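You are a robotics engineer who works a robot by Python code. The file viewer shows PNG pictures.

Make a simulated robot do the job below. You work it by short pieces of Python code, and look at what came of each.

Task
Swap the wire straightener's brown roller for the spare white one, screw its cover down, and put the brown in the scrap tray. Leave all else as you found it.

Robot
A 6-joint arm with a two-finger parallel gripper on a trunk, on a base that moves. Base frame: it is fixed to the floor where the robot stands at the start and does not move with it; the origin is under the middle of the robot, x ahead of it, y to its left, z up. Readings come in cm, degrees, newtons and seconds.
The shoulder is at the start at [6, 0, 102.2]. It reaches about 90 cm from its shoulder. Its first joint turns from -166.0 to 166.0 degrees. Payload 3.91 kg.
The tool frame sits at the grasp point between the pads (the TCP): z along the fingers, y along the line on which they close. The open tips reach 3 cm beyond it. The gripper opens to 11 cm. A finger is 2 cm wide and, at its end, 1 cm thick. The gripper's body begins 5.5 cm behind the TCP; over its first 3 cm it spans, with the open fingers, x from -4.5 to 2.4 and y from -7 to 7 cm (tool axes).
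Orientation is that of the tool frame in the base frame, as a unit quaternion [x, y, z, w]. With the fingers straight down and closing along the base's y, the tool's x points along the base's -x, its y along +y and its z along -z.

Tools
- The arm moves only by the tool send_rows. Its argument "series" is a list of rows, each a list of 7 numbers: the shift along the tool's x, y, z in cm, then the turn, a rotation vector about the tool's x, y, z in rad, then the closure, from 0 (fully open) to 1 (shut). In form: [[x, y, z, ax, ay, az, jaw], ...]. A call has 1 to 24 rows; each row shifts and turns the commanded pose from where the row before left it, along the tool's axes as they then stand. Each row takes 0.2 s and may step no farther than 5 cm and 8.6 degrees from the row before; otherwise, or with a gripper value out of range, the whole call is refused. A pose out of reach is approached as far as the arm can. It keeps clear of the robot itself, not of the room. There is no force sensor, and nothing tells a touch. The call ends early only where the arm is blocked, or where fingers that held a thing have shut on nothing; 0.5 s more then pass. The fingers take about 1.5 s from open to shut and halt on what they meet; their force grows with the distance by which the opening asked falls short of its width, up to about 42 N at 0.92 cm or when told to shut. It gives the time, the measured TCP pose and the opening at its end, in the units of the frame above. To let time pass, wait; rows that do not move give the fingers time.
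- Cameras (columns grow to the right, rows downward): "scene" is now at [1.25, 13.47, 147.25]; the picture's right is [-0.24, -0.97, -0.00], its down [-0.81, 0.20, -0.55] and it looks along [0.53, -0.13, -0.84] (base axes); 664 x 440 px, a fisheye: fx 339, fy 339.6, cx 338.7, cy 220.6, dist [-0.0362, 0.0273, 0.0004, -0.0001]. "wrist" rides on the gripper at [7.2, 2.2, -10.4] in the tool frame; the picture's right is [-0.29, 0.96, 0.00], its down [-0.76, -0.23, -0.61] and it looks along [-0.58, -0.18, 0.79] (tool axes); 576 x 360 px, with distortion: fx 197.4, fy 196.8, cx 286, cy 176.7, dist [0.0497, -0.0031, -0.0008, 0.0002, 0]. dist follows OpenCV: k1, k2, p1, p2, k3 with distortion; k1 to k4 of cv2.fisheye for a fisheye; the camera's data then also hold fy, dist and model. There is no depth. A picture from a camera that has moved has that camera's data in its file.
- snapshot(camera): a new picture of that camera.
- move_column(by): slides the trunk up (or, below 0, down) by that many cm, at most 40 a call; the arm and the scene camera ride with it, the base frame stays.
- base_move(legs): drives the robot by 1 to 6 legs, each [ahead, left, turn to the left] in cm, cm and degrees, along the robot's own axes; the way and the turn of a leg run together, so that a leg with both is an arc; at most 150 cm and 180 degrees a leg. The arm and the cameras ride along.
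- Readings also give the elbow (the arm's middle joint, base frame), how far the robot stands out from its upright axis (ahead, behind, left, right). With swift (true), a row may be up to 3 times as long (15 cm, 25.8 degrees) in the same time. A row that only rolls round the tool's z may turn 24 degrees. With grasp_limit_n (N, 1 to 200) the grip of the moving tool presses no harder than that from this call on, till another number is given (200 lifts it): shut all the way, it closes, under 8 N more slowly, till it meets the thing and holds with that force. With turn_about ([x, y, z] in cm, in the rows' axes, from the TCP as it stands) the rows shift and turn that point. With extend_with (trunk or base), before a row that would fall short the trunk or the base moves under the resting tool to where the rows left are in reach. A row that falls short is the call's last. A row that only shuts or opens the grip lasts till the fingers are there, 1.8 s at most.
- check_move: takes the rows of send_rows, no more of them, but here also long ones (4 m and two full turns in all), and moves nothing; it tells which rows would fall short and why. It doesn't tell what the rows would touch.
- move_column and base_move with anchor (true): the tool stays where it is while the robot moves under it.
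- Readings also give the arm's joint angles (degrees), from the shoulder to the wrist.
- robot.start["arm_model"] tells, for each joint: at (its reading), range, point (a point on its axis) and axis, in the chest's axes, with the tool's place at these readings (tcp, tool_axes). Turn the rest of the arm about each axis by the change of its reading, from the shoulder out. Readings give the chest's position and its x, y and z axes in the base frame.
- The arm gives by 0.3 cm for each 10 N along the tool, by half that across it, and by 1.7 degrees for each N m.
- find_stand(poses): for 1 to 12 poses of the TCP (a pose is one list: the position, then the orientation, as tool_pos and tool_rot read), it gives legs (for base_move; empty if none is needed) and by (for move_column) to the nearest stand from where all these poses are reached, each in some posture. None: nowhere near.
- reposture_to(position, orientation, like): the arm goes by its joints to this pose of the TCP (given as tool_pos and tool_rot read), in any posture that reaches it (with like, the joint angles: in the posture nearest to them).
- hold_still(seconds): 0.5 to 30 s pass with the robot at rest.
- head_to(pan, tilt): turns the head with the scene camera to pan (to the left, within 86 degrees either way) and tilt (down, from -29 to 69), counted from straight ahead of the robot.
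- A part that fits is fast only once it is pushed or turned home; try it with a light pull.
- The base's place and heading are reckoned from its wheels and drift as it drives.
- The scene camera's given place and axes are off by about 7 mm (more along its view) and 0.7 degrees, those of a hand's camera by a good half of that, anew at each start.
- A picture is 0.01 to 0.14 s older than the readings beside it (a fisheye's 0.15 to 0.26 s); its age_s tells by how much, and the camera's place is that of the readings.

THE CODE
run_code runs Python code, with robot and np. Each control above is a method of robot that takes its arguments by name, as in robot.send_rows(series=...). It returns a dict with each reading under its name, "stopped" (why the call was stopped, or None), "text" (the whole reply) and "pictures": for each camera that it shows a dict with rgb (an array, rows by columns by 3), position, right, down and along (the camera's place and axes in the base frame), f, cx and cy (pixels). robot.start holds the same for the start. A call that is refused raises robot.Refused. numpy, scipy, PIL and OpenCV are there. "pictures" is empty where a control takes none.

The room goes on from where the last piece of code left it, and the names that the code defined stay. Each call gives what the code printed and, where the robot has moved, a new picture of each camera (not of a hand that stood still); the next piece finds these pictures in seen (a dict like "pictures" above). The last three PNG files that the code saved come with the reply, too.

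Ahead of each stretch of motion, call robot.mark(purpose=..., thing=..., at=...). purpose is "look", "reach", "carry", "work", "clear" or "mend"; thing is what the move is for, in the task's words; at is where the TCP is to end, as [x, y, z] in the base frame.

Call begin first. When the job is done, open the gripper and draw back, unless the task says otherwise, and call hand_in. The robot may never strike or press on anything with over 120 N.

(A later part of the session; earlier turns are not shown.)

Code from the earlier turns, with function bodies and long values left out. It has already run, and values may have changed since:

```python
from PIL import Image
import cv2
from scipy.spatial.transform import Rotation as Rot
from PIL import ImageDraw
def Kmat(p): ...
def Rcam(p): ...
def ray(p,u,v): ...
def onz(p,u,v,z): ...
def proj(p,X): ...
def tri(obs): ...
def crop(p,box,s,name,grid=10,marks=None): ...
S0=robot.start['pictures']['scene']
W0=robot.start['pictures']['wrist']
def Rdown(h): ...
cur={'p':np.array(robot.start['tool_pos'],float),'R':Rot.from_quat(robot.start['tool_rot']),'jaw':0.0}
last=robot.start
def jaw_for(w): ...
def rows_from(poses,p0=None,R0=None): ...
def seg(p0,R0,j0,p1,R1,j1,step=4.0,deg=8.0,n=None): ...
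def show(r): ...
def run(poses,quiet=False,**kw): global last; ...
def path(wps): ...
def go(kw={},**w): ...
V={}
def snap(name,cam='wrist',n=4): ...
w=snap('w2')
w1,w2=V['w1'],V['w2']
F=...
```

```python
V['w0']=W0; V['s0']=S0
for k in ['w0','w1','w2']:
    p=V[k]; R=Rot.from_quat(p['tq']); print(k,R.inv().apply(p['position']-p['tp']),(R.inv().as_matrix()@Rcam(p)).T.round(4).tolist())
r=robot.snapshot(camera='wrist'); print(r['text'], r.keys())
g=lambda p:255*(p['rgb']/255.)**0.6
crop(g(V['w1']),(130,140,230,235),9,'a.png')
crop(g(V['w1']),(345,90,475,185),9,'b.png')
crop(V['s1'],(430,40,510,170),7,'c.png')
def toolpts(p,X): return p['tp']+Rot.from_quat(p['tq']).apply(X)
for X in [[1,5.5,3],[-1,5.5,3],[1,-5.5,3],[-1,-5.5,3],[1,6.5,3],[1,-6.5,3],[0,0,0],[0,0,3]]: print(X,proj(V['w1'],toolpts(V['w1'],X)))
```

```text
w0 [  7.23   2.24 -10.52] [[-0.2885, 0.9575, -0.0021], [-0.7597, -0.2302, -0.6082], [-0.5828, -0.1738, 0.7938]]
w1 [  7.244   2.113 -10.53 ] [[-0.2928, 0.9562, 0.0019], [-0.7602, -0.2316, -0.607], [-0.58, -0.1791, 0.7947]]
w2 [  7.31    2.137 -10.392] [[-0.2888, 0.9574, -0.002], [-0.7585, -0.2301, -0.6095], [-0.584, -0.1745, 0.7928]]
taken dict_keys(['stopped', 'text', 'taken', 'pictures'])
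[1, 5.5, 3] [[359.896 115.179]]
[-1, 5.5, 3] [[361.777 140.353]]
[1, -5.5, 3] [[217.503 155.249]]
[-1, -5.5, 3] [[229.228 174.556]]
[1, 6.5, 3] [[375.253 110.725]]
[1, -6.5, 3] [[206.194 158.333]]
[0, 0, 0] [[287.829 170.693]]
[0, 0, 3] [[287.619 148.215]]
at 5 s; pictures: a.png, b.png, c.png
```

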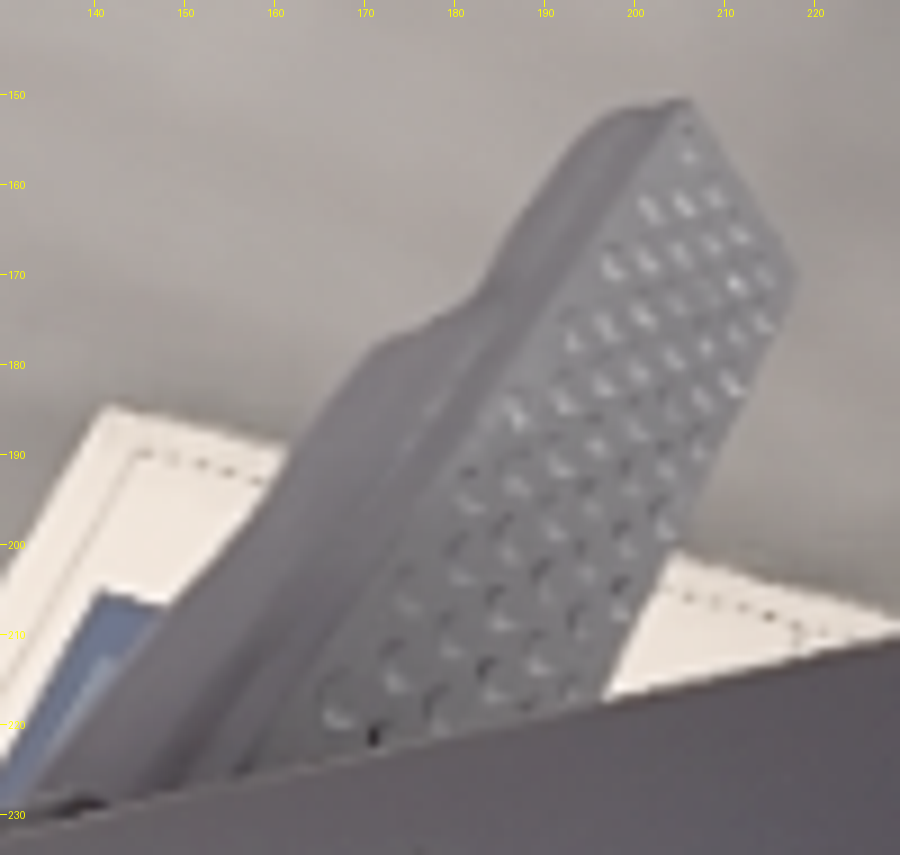

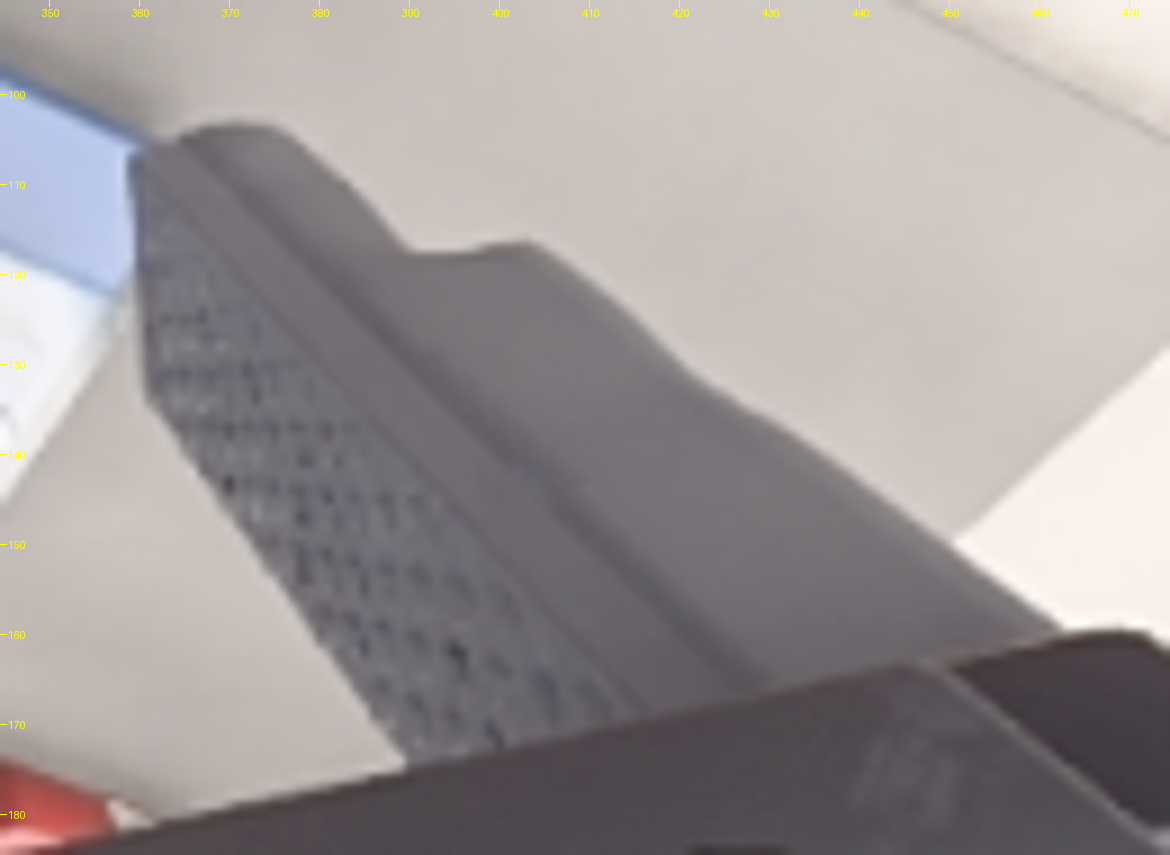

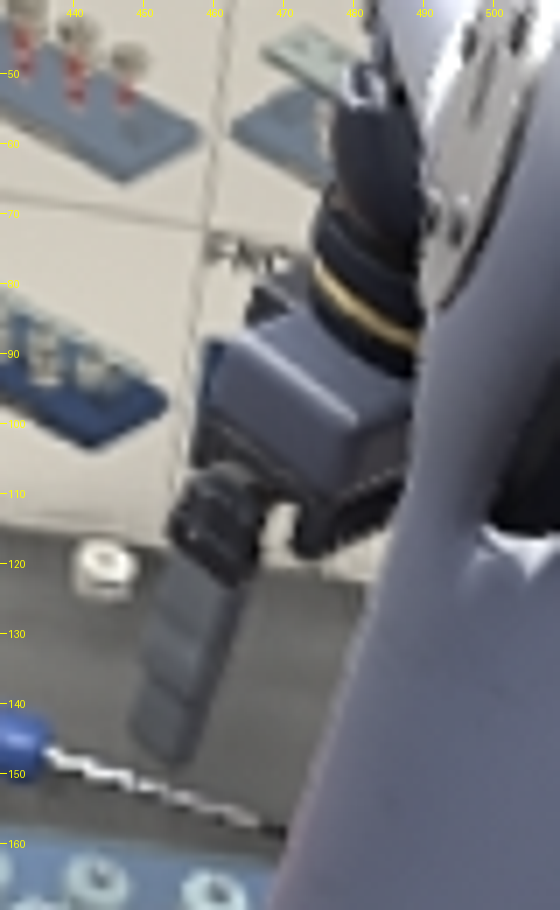

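```python
from scipy.optimize import least_squares
def nominal():
    ts=[];Rs=[]
    for k,p in V.items():
        if p['model']!='fisheye':
            R=Rot.from_quat(p['tq']); ts.append(R.inv().apply(p['position']-p['tp'])); Rs.append((R.inv()*Rot.from_matrix(Rcam(p))).as_quat())
    return np.mean(ts,0),Rot.from_quat(Rs).mean()
def corr(p,d,e=None):
    q=dict(p); R=Rot.from_matrix(Rcam(p)); t=p['position']+R.apply(d[:3]); R=R*Rot.from_rotvec(np.radians(d[3:6]))
    if e is not None: t=t+e[:3]; R=Rot.from_rotvec(np.radians(e[3:]))*R
    M=R.as_matrix(); q['position']=t; q['right'],q['down'],q['along']=M[:,0],M[:,1],M[:,2]; return q
def toolcam(d):
    t,R=NOM; p=dict(W0); M=R.as_matrix(); p['position']=t; p['right'],p['down'],p['along']=M[:,0],M[:,1],M[:,2]; return corr(p,d)
FING=[([1,5.5,3],(358.8,106.8)),([-1,5.5,3],(360.8,133.3)),([1,-5.5,3],(206,150.2)),([-1,-5.5,3],(218.3,170))]
CAL={'w':np.zeros(6),'s':np.zeros(6),'e':{}}
def BA(F,groups,fw=1.0,ep=0.03,er=0.06,verbose=True):
    global NOM,PT
    NOM=nominal(); names=list(F); views=sorted({o[0] for n in names for o in F[n]})
    X0=[tri([(C(k),u,v) for k,u,v,*_ in F[n]])[0] for n in names]
    x0=np.concatenate([CAL['w'],CAL['s'],np.zeros(6*len(views)),np.ravel(X0)])
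    byv={k:[(i,o[1],o[2],o[3] if len(o)>3 else 0.35) for i,n in enumerate(names) for o in F[n] if o[0]==k] for k in views}
    def res(x,rep=False):
        dw,ds=x[:6],x[6:12]; E=x[12:12+6*len(views)].reshape(-1,6); X=x[12+6*len(views):].reshape(-1,3)
        out=[dw/np.array([.4,.4,.7,.4,.4,.4]),ds/np.array([.7,.7,1.2,.7,.7,.7]),(E/np.array([ep]*3+[er]*3)).ravel()]
        for k,e in zip(views,E):
            c=corr(V[k],ds if V[k]['model']=='fisheye' else dw,e); o=np.array(byv[k]); d=proj(c,X[o[:,0].astype(int)])-o[:,1:3]
            out.append((d/o[:,3:]).ravel())
            if rep: print(k,'rms %.2f'%np.sqrt((d**2).mean()),'e',e,[(names[int(i)],dd.round(1).tolist()) for i,dd in zip(o[:,0],d) if np.abs(dd).max()>.8])
        d=proj(toolcam(dw),[f[0] for f in FING])-np.array([f[1] for f in FING]); out.append(d.ravel()/fw)
        if rep: print('fing',d.ravel().round(1))
        for g in groups:
            z=np.array([X[names.index(n),2] for n in g if n in names]); out.append((z-z.mean())/0.02)
        return np.concatenate(out)
    s=least_squares(res,x0,loss='soft_l1',f_scale=2.0); x=s.x; sd=np.sqrt(np.diag(np.linalg.inv(s.jac.T@s.jac)))
    CAL['w'],CAL['s']=x[:6],x[6:12]; CAL['e']=dict(zip(views,x[12:12+6*len(views)].reshape(-1,6)))
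    X=x[12+6*len(views):].reshape(-1,3); SD=sd[12+6*len(views):].reshape(-1,3); PT=dict(zip(names,X))
    print('w',x[:6],sd[:6]); print('s',x[6:12])
    if verbose:
        res(x,True)
        for n,a,b in zip(names,X,SD): print(n,a,b)
def C(k):
    p=V[k]; return corr(p,CAL['s'] if p['model']=='fisheye' else CAL['w'],CAL['e'].get(k))
F['scrR']+=[('s0',471.5,169.3,.7)];F['scrL']+=[('s0',416.4,162,.7)];F['white']+=[('s0',444.4,119.5)];F['tip']+=[('s0',471.8,158.8,.7)]
F['pinR']+=[('s0',460.4,166.8,.5)];F['pinM']+=[('s0',443.6,164.6,.5)];F['pinL']+=[('s0',426.2,162.2,.5)];F['pinF']+=[('s0',435.1,170.8,.5)]
F['bBL']+=[('s0',406.3,156.3,.7)]
F.update(mat=[('s0',329.5,198,.7),('w1',490,113.2,.7),('w0',536,164.6,.7)],hole1=[('s0',499,161.4),('w1',161,107.4)],hole2=[('s0',511.8,163.7),('w1',127.3,94.8)],
  bFR=[('s0',478,190.5,.7),('w1',240.2,47.6,.6)],bFL=[('s0',406.3,182.3,.7),('w2',357.8,168.8,.5)],tab=[('s0',290,202.3,.7),('w1',541.5,123,.7)])
G=[['scrR','scrL'],['pinR','pinB','pinM','pinF','pinL'],['bBR','bBL','bFR','bFL'],['hole1','hole2']]
BA(F,G,fw=100); BA(F,G,fw=1)
for k in ['w1','w2']:
    p=V[k]; R=Rot.from_quat(p['cq']); print(k,R.inv().apply(p['position']-p['cp']),(R.inv().as_matrix()@Rcam(p)).T.round(4).tolist())
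```

```text
w [ 0.301  0.292  0.656 -0.119  0.023  0.09 ] [0.121 0.328 0.454 0.257 0.22  0.245]
s [ 0.037 -0.082  0.246 -0.45   0.479  0.016]
s0 rms 0.23 e [ 0.    -0.    -0.    -0.002  0.004 -0.002] []
w0 rms 0.29 e [-0.001 -0.003 -0.004 -0.018  0.013 -0.003] []
w1 rms 0.18 e [ 0.004  0.002  0.004  0.022 -0.018  0.009] []
w2 rms 0.10 e [-0.003  0.     0.001 -0.005  0.007 -0.007] []
fing [-1.3  0.8 -1.2  1.3  2.7  0.2  3.3  0.9]
scrR [ 44.151 -30.927  89.142] [0.102 0.124 0.559]
scrL [ 49.113 -17.693  89.141] [0.109 0.112 0.559]
pinR [ 46.233 -28.918  88.361] [0.1   0.115 0.555]
pinB [ 44.704 -25.956  88.363] [0.095 0.105 0.555]
pinM [ 47.796 -24.761  88.362] [0.1   0.103 0.555]
pinF [ 46.238 -21.778  88.361] [0.095 0.1   0.555]
pinL [ 49.362 -20.608  88.362] [0.105 0.102 0.555]
bBR [ 47.372 -34.183  86.371] [0.114 0.14  0.571]
bBL [ 53.69  -17.321  86.372] [0.131 0.122 0.571]
tip [ 49.988 -35.385  85.911] [0.194 0.187 0.708]
white [ 65.586 -34.347  86.367] [0.371 0.185 0.664]
mat [46.524  3.936 84.957] [0.169 0.237 0.594]
hole1 [ 46.991 -42.498  86.848] [0.195 0.276 0.667]
hole2 [ 45.634 -46.174  86.847] [0.19  0.321 0.667]
bFR [ 39.6   -31.283  86.372] [0.118 0.139 0.571]
bFL [ 45.82  -14.437  86.37 ] [0.107 0.149 0.57 ]
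tab [48.061 12.962 84.146] [0.195 0.333 0.622]
w [0.312 0.317 0.984 0.058 0.211 0.043] [0.065 0.068 0.091 0.21  0.185 0.206]
s [ 0.17  -0.185  0.668 -0.569  0.381 -0.072]
s0 rms 0.23 e [ 0.    -0.    -0.    -0.002  0.004 -0.001] []
w0 rms 0.28 e [ 0.    -0.004 -0.004 -0.022  0.01  -0.011] []
w1 rms 0.18 e [-0.008  0.014 -0.001  0.041  0.006  0.021] []
w2 rms 0.09 e [ 0.007 -0.01   0.006 -0.012 -0.007 -0.014] []
fing [-0.3 -0.6 -0.4  0.7  0.1 -0.2  1.1  1. ]
scrR [ 44.243 -30.779  88.974] [0.061 0.059 0.164]
scrL [ 49.142 -17.609  88.973] [0.078 0.098 0.163]
pinR [ 46.304 -28.775  88.205] [0.064 0.055 0.154]
pinB [ 44.777 -25.835  88.207] [0.057 0.057 0.153]
pinM [ 47.847 -24.64   88.205] [0.067 0.061 0.153]
pinF [ 46.291 -21.677  88.204] [0.061 0.071 0.153]
pinL [ 49.392 -20.509  88.205] [0.074 0.078 0.153]
bBR [ 47.451 -34.016  86.191] [0.081 0.079 0.185]
bBL [ 53.69  -17.219  86.192] [0.105 0.107 0.185]
tip [ 50.06  -35.208  85.721] [0.174 0.145 0.442]
white [ 65.551 -34.123  86.165] [0.349 0.123 0.322]
mat [46.496  3.962 84.839] [0.151 0.233 0.242]
hole1 [ 47.099 -42.303  86.644] [0.169 0.237 0.386]
hole2 [ 45.758 -45.964  86.643] [0.161 0.283 0.386]
bFR [ 39.711 -31.162  86.192] [0.084 0.098 0.185]
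bFL [ 45.854 -14.36   86.19 ] [0.081 0.141 0.185]
tab [48.    12.933 84.068] [0.176 0.327 0.28 ]
w1 [  7.202   2.259 -10.66 ] [[-0.2959, 0.9552, 0.0024], [-0.7618, -0.2345, -0.6038], [-0.5762, -0.1805, 0.7971]]
w2 [  7.15    2.249 -10.55 ] [[-0.2916, 0.9565, 0.0008], [-0.7612, -0.2315, -0.6056], [-0.5791, -0.1771, 0.7958]]
at 5 s; pictures: none, as the robot has not moved
```

```python
def ortho(c,cen,z,half,ppc,name=None,hd=249.6,marks=None,gamma=1.0):
    # picture right = heading hd, picture up = hd+90
    hx,hy=(half,half) if np.isscalar(half) else half
    a=np.radians(hd); ex=np.array([np.cos(a),np.sin(a),0]); ey=np.array([-np.sin(a),np.cos(a),0])
    xs=(np.arange(int(2*hx*ppc))+.5)/ppc-hx; ys=hy-(np.arange(int(2*hy*ppc))+.5)/ppc
    XX,YY=np.meshgrid(xs,ys); c0=np.array([cen[0],cen[1],z]); P=c0+XX[...,None]*ex+YY[...,None]*ey
    uv=proj(c,P.reshape(-1,3)).reshape(*XX.shape,2).astype(np.float32)
    im=cv2.remap(c['rgb'],uv[...,0],uv[...,1],cv2.INTER_CUBIC)
    if name:
        I=Image.fromarray((255*(im/255.)**gamma).astype(np.uint8)); d=ImageDraw.Draw(I); st=1 if hx>2 else .25
        for x in np.arange(-int(hx/st)*st,hx,st): X=(x+hx)*ppc; d.line([X,0,X,8],fill='yellow'); d.text((X-5,9),'%g'%x,fill='yellow')
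        for y in np.arange(-int(hy/st)*st,hy,st): Y=(hy-y)*ppc; d.line([0,Y,8,Y],fill='yellow'); d.text((10,Y-5),'%g'%y,fill='yellow')
        for m in (marks or []):
            q=np.array([m[0],m[1],z])-c0; X=(q@ex+hx)*ppc; Y=(hy-q@ey)*ppc; rr=m[2]*ppc; d.ellipse([X-rr,Y-rr,X+rr,Y+rr],outline='red')
        I.save(name)
    return im
mid=(PT['scrR']+PT['scrL'])/2
ortho(C('w2'),mid,88.4,(10,6),60,'a.png');ortho(C('w1'),mid,88.4,(10,6),60,'b.png');ortho(C('w2'),PT['scrR'],88.97,1,300,'c.png');
```

```text
at 5 s; pictures: a.png, b.png, c.png
```

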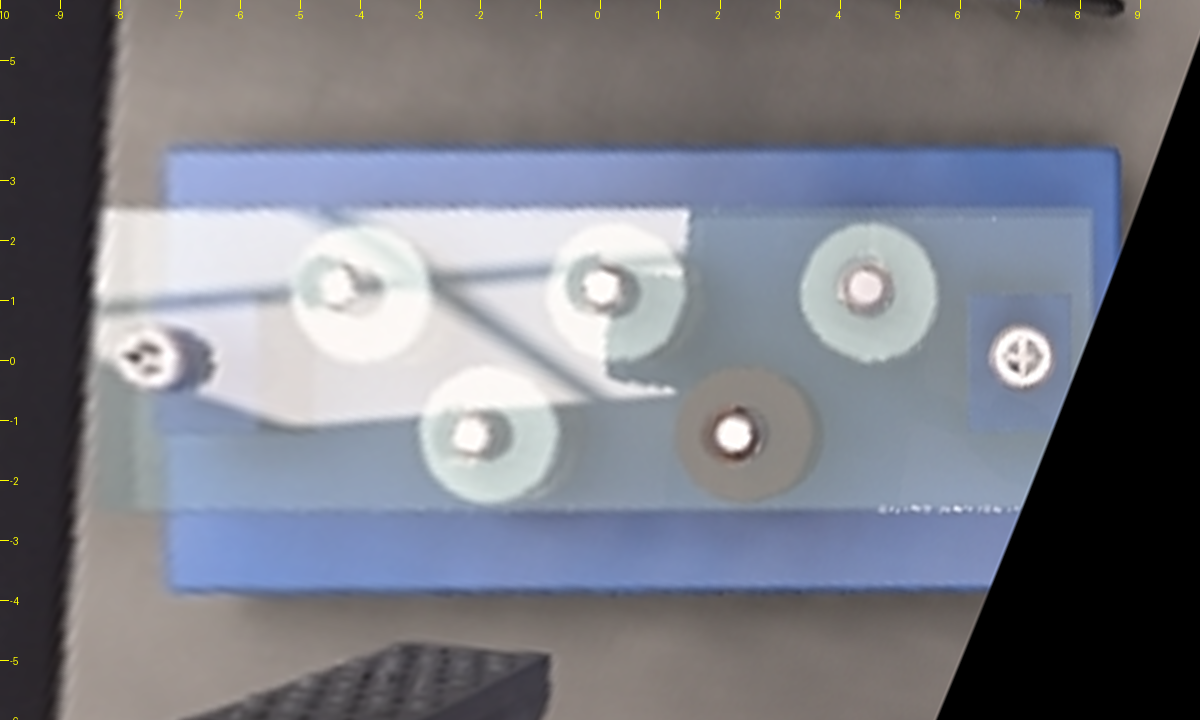

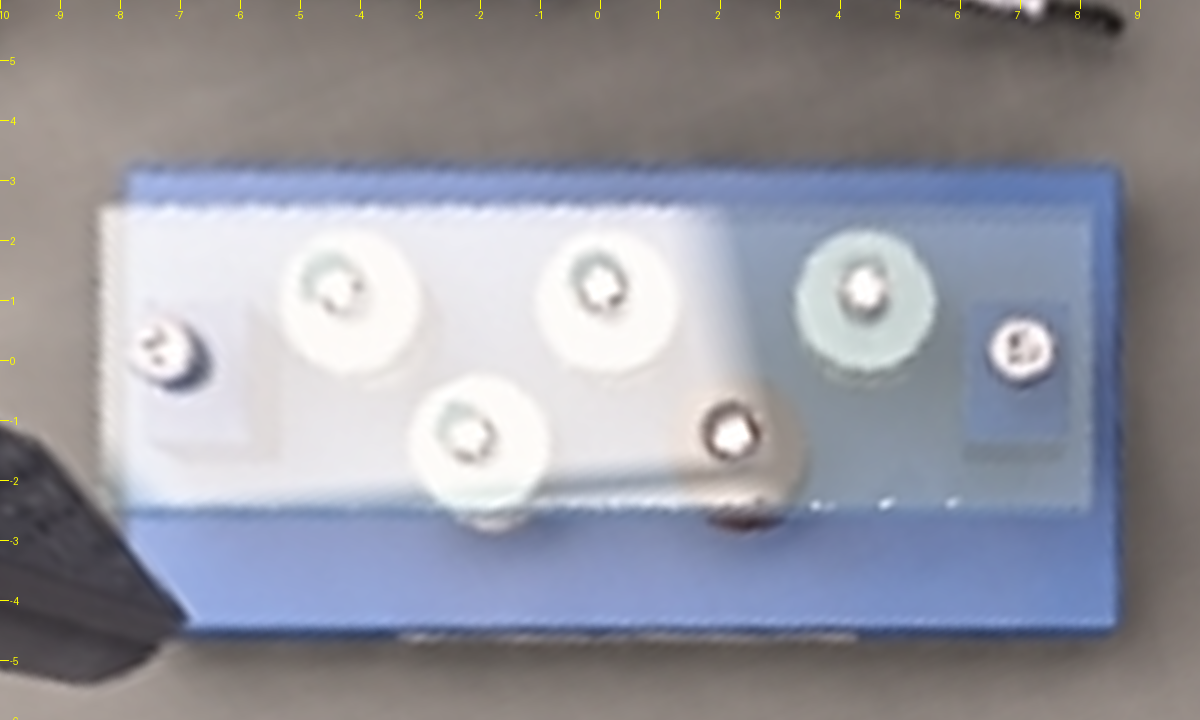

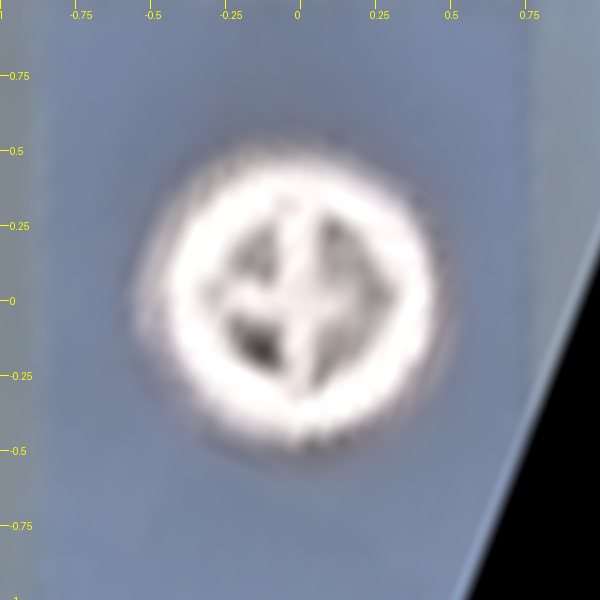

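```python
def hd_of(R):
    x=R.apply([1,0,0]); return np.degrees(np.arctan2(x[1],x[0]))
cur['h']=245.0
def hpath(wps):
    p,h,j=cur['p'],cur['h'],cur['jaw']; out=[]
    for w in wps:
        p1=np.array(w.get('p',p),float); h1=w.get('h',h); j1=w.get('jaw',j)
        pure=np.linalg.norm(p1-p)<1e-9
        n=w.get('n') or max(1,int(np.ceil(np.linalg.norm(p1-p)/w.get('step',4.0)-1e-9)),int(np.ceil(abs(h1-h)/w.get('deg',23.5 if pure else 8.4)-1e-9)))
        out+=[(p+(p1-p)*i/n,Rdown(h+(h1-h)*i/n),j1) for i in range(1,n+1)]; p,h,j=p1,h1,j1
    return out,h
def mv(*wps,quiet=False,**kw):
    P,h=hpath(wps); r=run(P,quiet=quiet,**kw); cur['h']=h
    if not quiet: print('   roll left',r.get("joints allow a turn about the tool's z of"))
    return r
sR=PT['scrR']
robot.mark(purpose='reach',thing="right cover screw",at=[sR[0],sR[1],91.5])
r=mv(dict(p=[45.6,-28.2,94.2],h=125,jaw=jaw_for(3.0)))
w=snap('w3')
ortho(C('w3'),mid,88.4,(10,6),60,'a.png');
crop(w,(160,0,420,200),5,'b.png',marks=proj(C('w3'),list(PT.values())))
```

```text
t 8.0 pos [45.55, -28.24, 94.36] err [-0.05 -0.04  0.16] roterr [0.159 0.305 0.23 ] hd 125.2 w 3.04 q [35.5, 38.0, 0.0, 79.0, 0.0, 63.3, 19.5] stop None
   roll left [150.0, -190.0]
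at 8 s; pictures: scene, wrist, a.png, b.png
```

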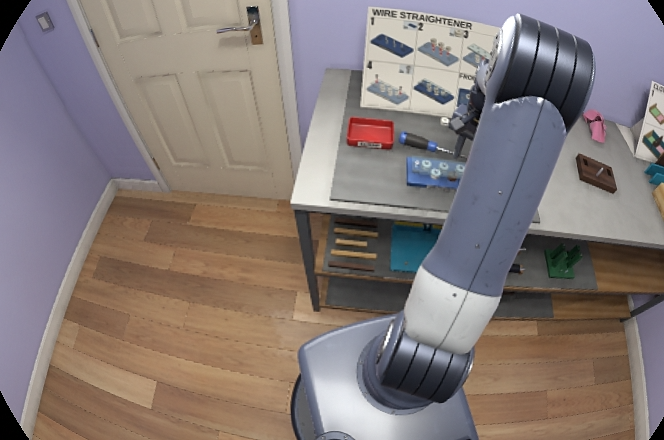

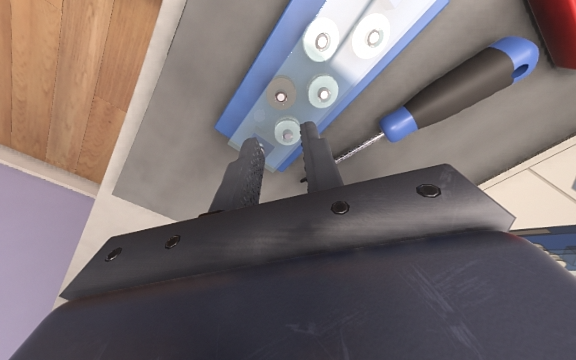

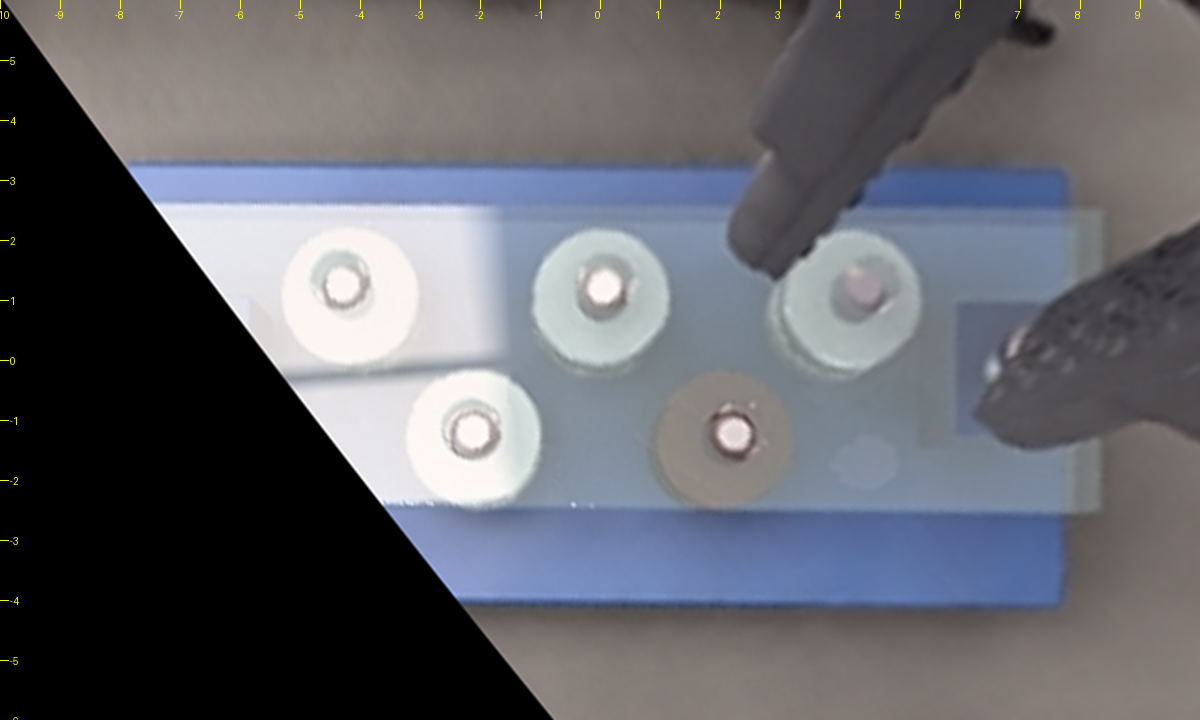

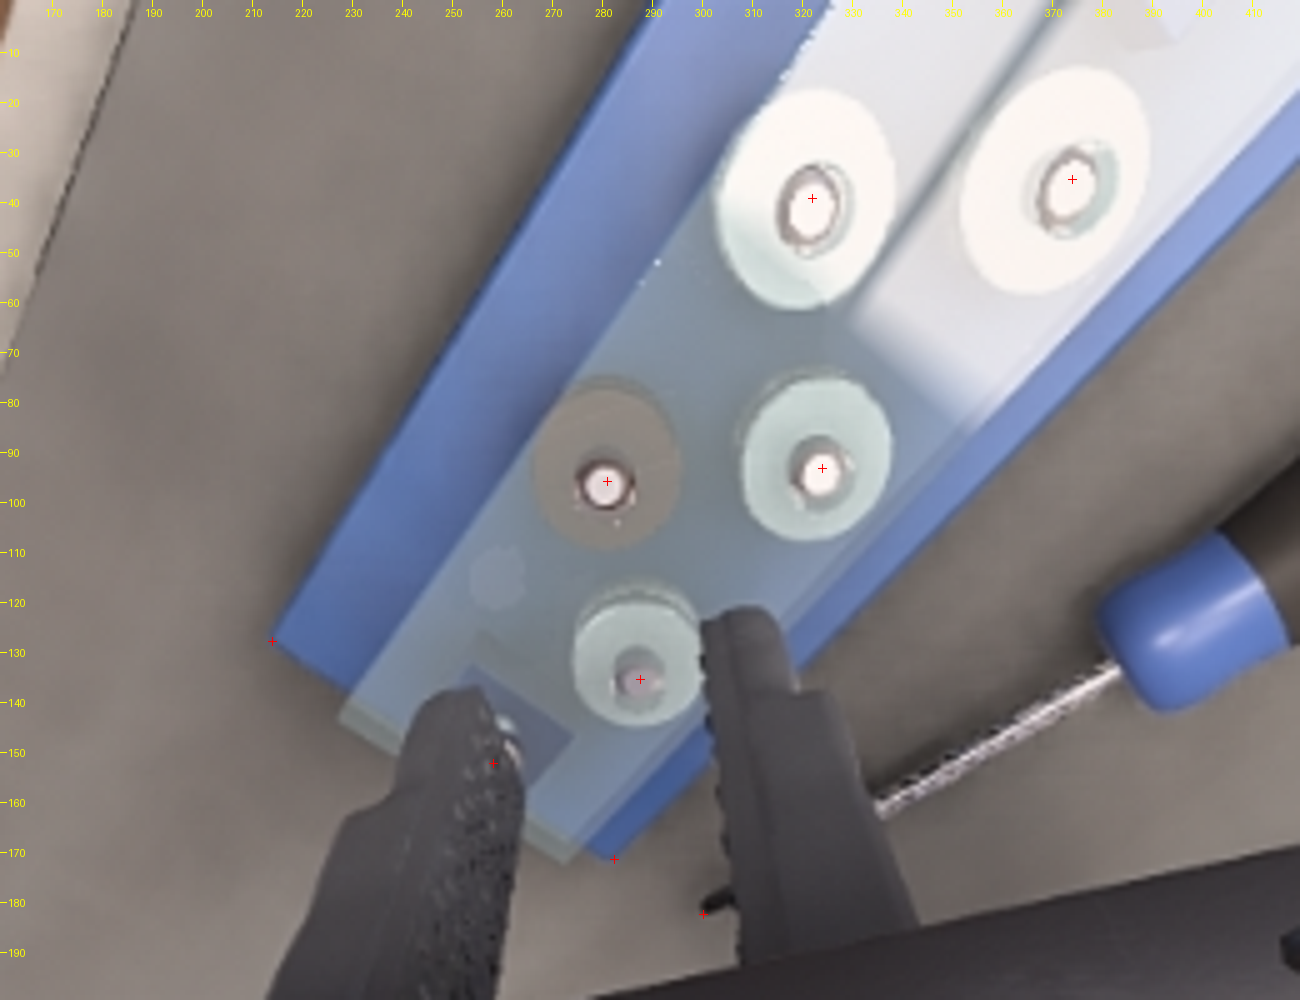

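```python
for n,uv in dict(pinF=(321.3,40.8),pinL=(372.8,37.3),pinB=(280.6,96.6),pinM=(323.6,94.1),pinR=(287.3,135.7),bFR=(213.8,127.5),bBR=(281.7,171.6),tip=(299.8,181.8)).items(): F[n].append(('w3',*uv))
FING+=[([1,1.52,3],(299.5,124.0)),([1,-1.52,3],(255.5,137.0))]
BA(F,G,verbose=False); sR=PT['scrR']; print(sR)
r=mv(dict(p=[sR[0],sR[1],92.8],h=-18))
w=snap('w4')
ortho(C('w4'),mid,88.4,(10,6),60,'a.png');
crop(w,(120,40,380,220),5,'b.png',marks=proj(C('w4'),list(PT.values())))
```

```text
w [0.287 0.339 0.922 0.063 0.211 0.126] [0.051 0.057 0.081 0.171 0.153 0.191]
s [ 0.205 -0.266  0.629 -0.577  0.371  0.036]
[ 44.221 -30.811  89.017]
t 11.9 pos [44.22, -30.96, 92.93] err [-0.001 -0.149  0.13 ] roterr [ 0.     0.    -0.058] hd 341.9 w 3.04 q [39.0, 39.7, 0.0, 78.7, 0.1, 61.6, 159.0] stop None
   roll left [10.0, -330.0]
at 12 s; pictures: scene, wrist, a.png, b.png
```

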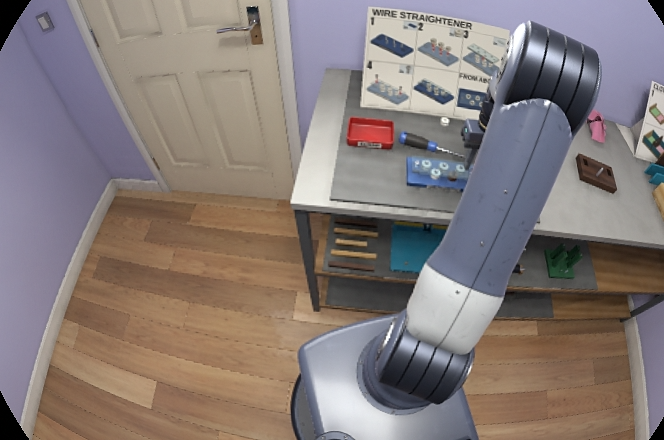

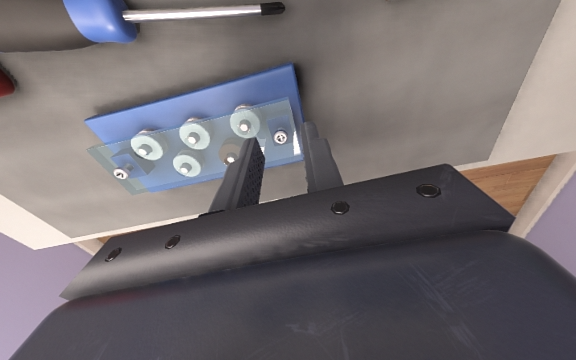

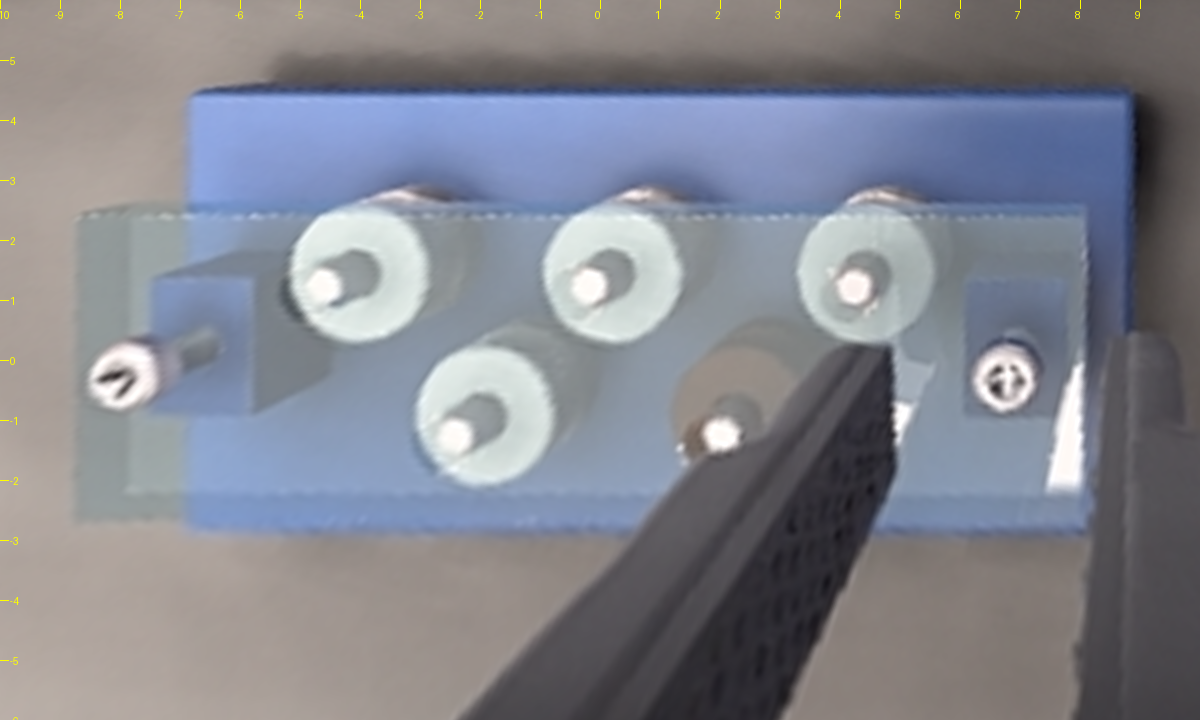

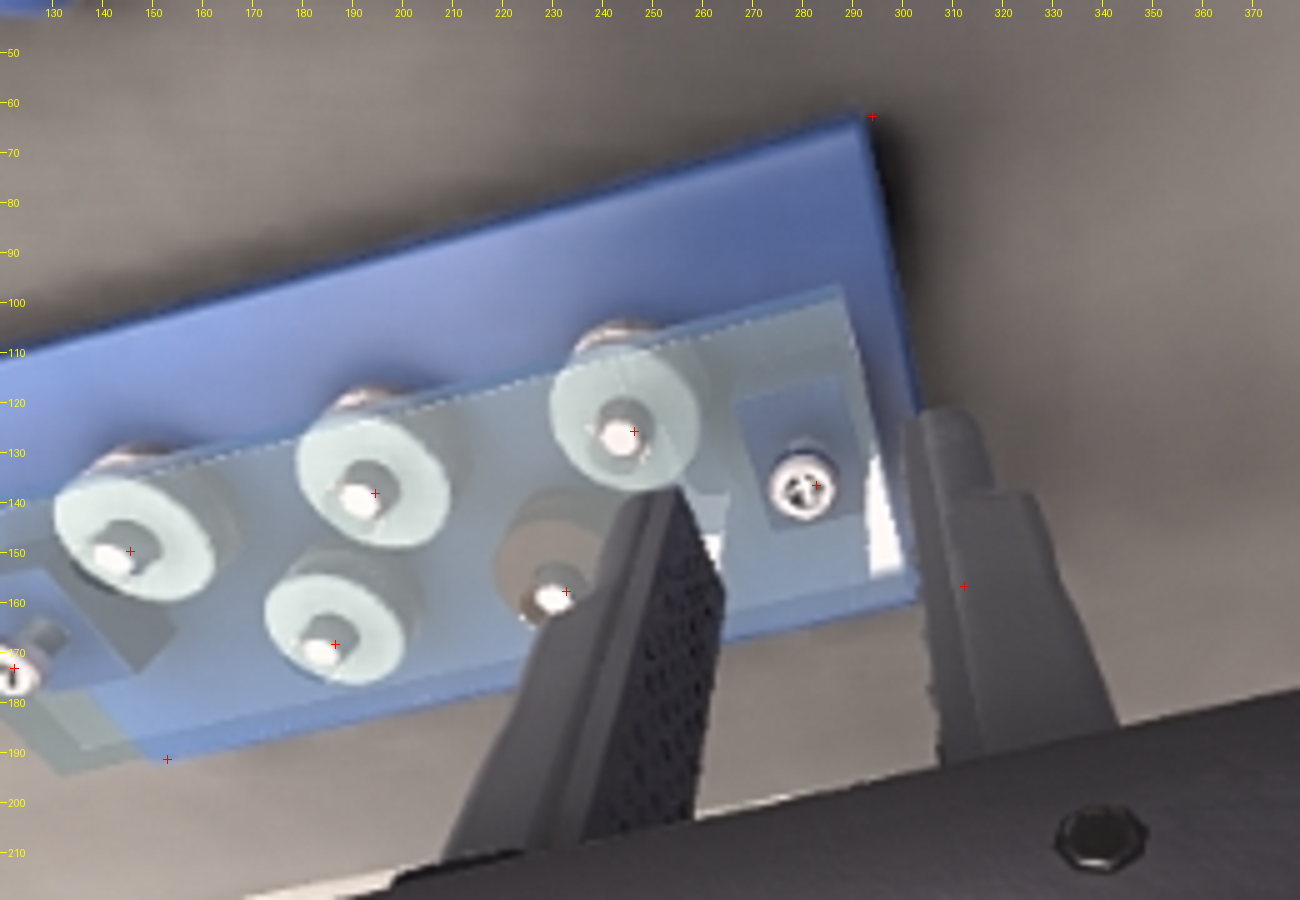

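```python
for n,uv in dict(pinF=(183.2,169.4),pinL=(141.9,151.1),pinB=(229.9,159.0),pinM=(191.3,139.5),pinR=(243.5,127.1),scrR=(280.0,137.9),bBR=(292.3,64.3,.7),bFL=(151,192.2,.7)).items(): F[n].append(('w4',*uv))
BA(F,G,ep=.08,er=.15)
def tool_from_cam(k,fit=True):
    p=V[k]; c=C(k) if fit else corr(p,CAL['w']); t=toolcam(CAL['w'])
    R=Rot.from_matrix(Rcam(c))*Rot.from_matrix(Rcam(t)).inv(); return c['position']-R.apply(t['position']),R
for k in ['w1','w2','w3','w4']:
    p=V[k]; Rc=Rot.from_quat(p['cq'])
    print(k,'read',p['tp']-p['cp'],np.degrees((Rot.from_quat(p['tq'])*Rc.inv()).as_rotvec()))
    for f in (False,True):
        t,R=tool_from_cam(k,f); print('   cam',f,t-p['cp'],np.degrees((R*Rc.inv()).as_rotvec()))
TC=toolcam(CAL['w'])
print(onz(TC,280.0,137.9,92.93-PT['scrR'][2]))
crop(V['w4'],(80,110,170,200),11,'a.png',grid=5,marks=proj(C('w4'),list(PT.values())))
print(last['text'])
```

```text
w [ 0.34   0.283  1.002 -0.049  0.207  0.051] [0.057 0.063 0.083 0.207 0.19  0.204]
s [ 0.318 -0.273  0.897 -0.531  0.319 -0.022]
s0 rms 0.26 e [ 0.004 -0.005 -0.001 -0.007  0.025 -0.007] []
w0 rms 0.11 e [ 0.004 -0.013 -0.011 -0.056  0.015 -0.041] []
w1 rms 0.15 e [-0.005  0.    -0.027  0.073 -0.011 -0.023] []
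w2 rms 0.14 e [ 0.03   0.008  0.036 -0.039 -0.006 -0.086] []
w3 rms 0.09 e [-0.016  0.074  0.092  0.016 -0.009  0.056] []
w4 rms 0.31 e [-0.016 -0.061 -0.087 -0.066 -0.002  0.085] [('bBR', [-1.0, -0.2])]
fing [-0.2 -0.4 -0.3  0.8 -0.1  0.1  1.   1.3 -1.4  0.1  0.9 -0.9]
scrR [ 44.248 -30.735  89.039] [0.053 0.056 0.134]
scrL [ 49.149 -17.619  89.038] [0.081 0.095 0.136]
pinR [ 46.299 -28.738  88.306] [0.053 0.054 0.133]
pinB [ 44.789 -25.815  88.306] [0.052 0.055 0.133]
pinM [ 47.843 -24.624  88.307] [0.057 0.059 0.133]
pinF [ 46.304 -21.688  88.306] [0.058 0.067 0.133]
pinL [ 49.375 -20.533  88.312] [0.067 0.076 0.134]
bBR [ 47.424 -33.961  86.291] [0.063 0.072 0.162]
bBL [ 53.677 -17.242  86.291] [0.103 0.111 0.163]
tip [ 50.097 -35.198  85.635] [0.091 0.098 0.226]
white [ 65.524 -34.105  86.215] [0.359 0.143 0.335]
mat [46.529  3.861 84.91 ] [0.183 0.256 0.244]
hole1 [ 47.077 -42.193  86.74 ] [0.162 0.24  0.374]
hole2 [ 45.737 -45.83   86.739] [0.154 0.287 0.374]
bFR [ 39.727 -31.072  86.291] [0.069 0.076 0.163]
bFL [ 45.855 -14.429  86.289] [0.088 0.133 0.163]
tab [48.039 12.796 84.18 ] [0.222 0.35  0.282]
w1 read [-0.05  0.12  0.1 ] [-0.04   0.226 -0.19 ]
   cam False [-0.023  0.05   0.15 ] [-0.168  0.309 -0.321]
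   cam True [-0.027  0.06   0.124] [-0.095  0.299 -0.344]
w2 read [-0.03  0.12  0.12] [-0.316  0.07  -0.163]
   cam False [-0.043  0.113  0.057] [-0.181  0.079 -0.058]
   cam True [-0.005  0.107  0.091] [-0.22   0.073 -0.144]
w3 read [-0.05 -0.04  0.16] [0.159 0.305 0.23 ]
   cam False [0.021 0.099 0.058] [0.16  0.339 0.052]
   cam True [0.013 0.177 0.148] [0.176 0.33  0.108]
w4 read [-0.001 -0.149  0.13 ] [ 0.     0.    -0.058]
   cam False [0.03  0.043 0.193] [ 0.045 -0.018  0.021]
   cam True [ 0.007 -0.037  0.101] [-0.021 -0.019  0.106]
[-0.03  -0.121  3.891]
time_s: 11.9
tool_pos: [44.22, -30.96, 92.93]
tool_rot: [0.988, -0.157, 0.0, 0.0]
grip_width: 3.04
joint angles: [39.0, 39.7, 0.0, 78.7, 0.1, 61.6, 159.0]
elbow: [22.3, -13.13, 132.13]
joints allow a turn about the tool's z of: [10.0, -330.0]
trunk travel left (down, up): [-46.2, 12.8]
robot x, y, heading: [-0.1, 0.44, 0.1]
stands out: [53.0, 29.6, 29.6, 37.6]
chest position: [0.03, -0.1, 102.11]
chest axes: [[1.0, 0.0, -0.0006], [0.0, 1.0, 0.0003], [0.0006, -0.0003, 1.0]]
head pan, tilt: [-13.6, 56.8]
at 12 s; pictures: a.png
```

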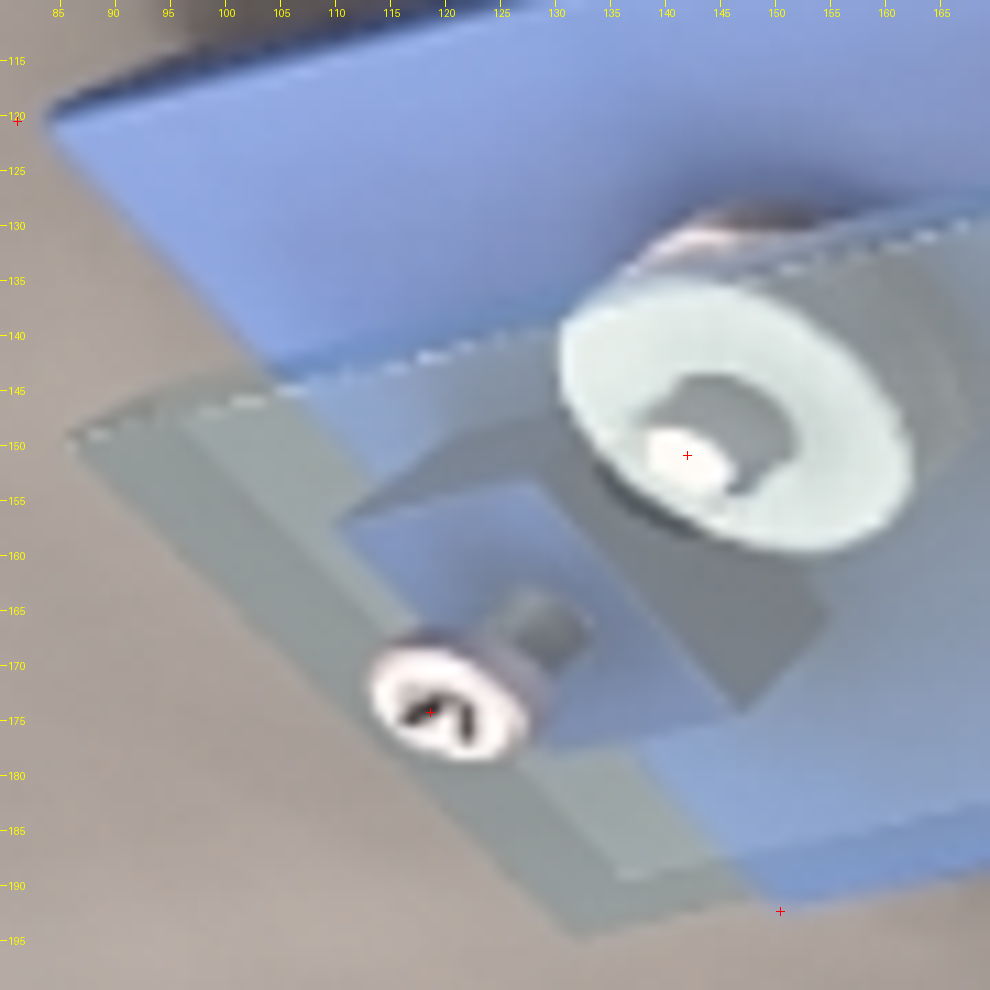

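```python
F['scrL'].append(('w4',119.9,173.7));F['bBL'].append(('w4',83.8,120.5,.6))
F.update(cBL=[('w4',85.3,149.7,.5),('w1',338.5,153.5,.6),('w2',301.5,193.5,.6)],cBR=[('w4',288.3,99.5,.7),('w2',219,15,.7),('w3',272.7,172.7,.5),('w1',229.3,110,.7)],cFR=[('w3',227,143,.5),('w1',240,69.3,.7),('w4',299.7,154,.7)])
G.append(['cBL','cBR','cFR'])
BA(F,G,ep=.08,er=.15)
for k in ['w1','w2','w3','w4']:
    p=V[k]; t,R=tool_from_cam(k); print(k,t-p['cp'],np.degrees((R*Rot.from_quat(p['cq']).inv()).as_rotvec()))
t,R=tool_from_cam('w4'); print(R.inv().apply(PT['scrR']-t),R.inv().apply(PT['cBR']-t))
crop(V['w4'],(235,0,300,35),12,'a.png',grid=5)
```

```text
w [0.35  0.32  1.011 0.101 0.184 0.03 ] [0.054 0.06  0.082 0.19  0.183 0.201]
s [ 0.241 -0.259  0.859 -0.564  0.36  -0.039]
s0 rms 0.29 e [ 0.004 -0.004 -0.001 -0.008  0.027 -0.007] []
w0 rms 0.11 e [ 0.006 -0.013 -0.009 -0.05   0.006 -0.046] []
w1 rms 0.17 e [ 0.001  0.011 -0.032  0.063 -0.018 -0.027] []
w2 rms 0.22 e [ 0.03   0.015  0.029 -0.04   0.04  -0.084] []
w3 rms 0.21 e [-0.024  0.073  0.064  0.022 -0.005  0.088] []
w4 rms 0.93 e [-0.017 -0.086 -0.049 -0.053 -0.008  0.073] [('bBR', [-1.1, -0.3]), ('cBR', [-1.1, -0.2]), ('cFR', [0.7, 4.3])]
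fing [-0.3 -0.4 -0.3  0.9 -0.2  0.   0.9  1.3 -1.5  0.1  0.8 -0.9]
scrR [ 44.229 -30.736  88.987] [0.053 0.057 0.131]
scrL [ 49.124 -17.629  88.979] [0.074 0.093 0.131]
pinR [ 46.286 -28.733  88.28 ] [0.053 0.055 0.131]
pinB [ 44.774 -25.808  88.283] [0.052 0.055 0.131]
pinM [ 47.834 -24.613  88.283] [0.057 0.059 0.131]
pinF [ 46.292 -21.678  88.283] [0.058 0.067 0.131]
pinL [ 49.369 -20.519  88.29 ] [0.068 0.075 0.131]
bBR [ 47.42  -33.981  86.213] [0.063 0.073 0.157]
bBL [ 53.631 -17.253  86.214] [0.095 0.109 0.156]
tip [ 50.121 -35.243  85.499] [0.091 0.098 0.22 ]
white [ 65.5   -34.107  86.179] [0.36  0.143 0.335]
mat [46.508  3.892 84.836] [0.182 0.254 0.239]
hole1 [ 47.068 -42.223  86.689] [0.161 0.241 0.374]
hole2 [ 45.728 -45.871  86.688] [0.153 0.288 0.374]
bFR [ 39.709 -31.087  86.214] [0.068 0.075 0.157]
bFL [ 45.843 -14.379  86.213] [0.088 0.13  0.157]
tab [48.019 12.832 84.102] [0.22  0.349 0.277]
cBL [ 51.842 -17.399  88.569] [0.087 0.114 0.141]
cBR [ 46.14  -32.722  88.569] [0.06  0.068 0.141]
cFR [ 41.539 -30.916  88.56 ] [0.068 0.073 0.142]
w1 [-0.02   0.069  0.12 ] [-0.105  0.291 -0.348]
w2 [-0.013  0.114  0.08 ] [-0.221  0.12  -0.142]
w3 [0.008 0.178 0.12 ] [0.182 0.334 0.14 ]
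w4 [ 0.009 -0.059  0.14 ] [-0.008 -0.025  0.094]
[-0.045 -0.127  3.953] [2.384 1.176 4.372]
at 12 s; pictures: a.png
```

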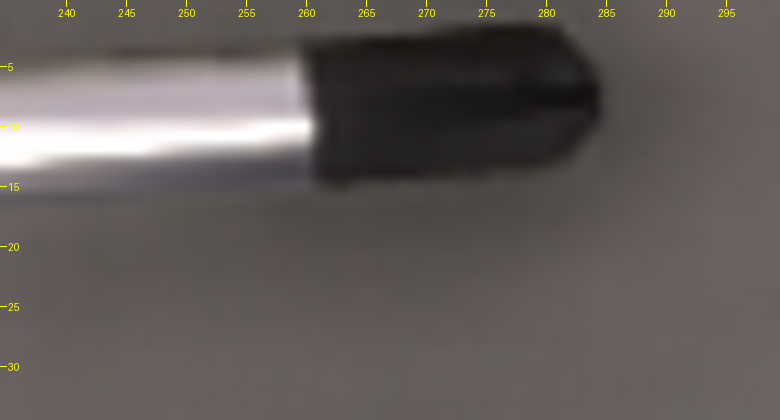

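```python
F['cFR']=F['cFR'][:2]
TC=toolcam(CAL['w'])
p=cur['p']+cur['R'].apply([-0.045,-0.127,1.34]); print(p)
r=mv(dict(p=p,n=2,jaw=jaw_for(2.2)))
snap('w5'); crop(V['w5'],(240,105,330,185),10,'a.png',marks=proj(TC,[[0,0,2.6]]))
r=mv(dict(jaw=1.0))
snap('w6'); crop(V['w6'],(240,105,330,185),10,'b.png',marks=proj(TC,[[0,0,2.6]]))
```

```text
[ 44.218 -30.677  91.46 ]
t 12.5 pos [44.19, -30.66, 91.85] err [-0.028  0.017  0.39 ] roterr [0.018 0.113 0.055] hd 342.1 w 2.14 q [38.9, 40.6, 0.0, 79.4, 0.0, 60.0, 159.1] stop None
   roll left [10.0, -330.0]
t 13.3 pos [44.1, -30.95, 91.82] err [-0.118 -0.273  0.36 ] roterr [-0.113  0.018 -0.058] hd 341.9 w 0.95 q [38.9, 40.7, 0.0, 79.3, 0.0, 59.9, 159.1] stop None
   roll left [10.0, -330.0]
at 13 s; pictures: scene, wrist, a.png, b.png
```

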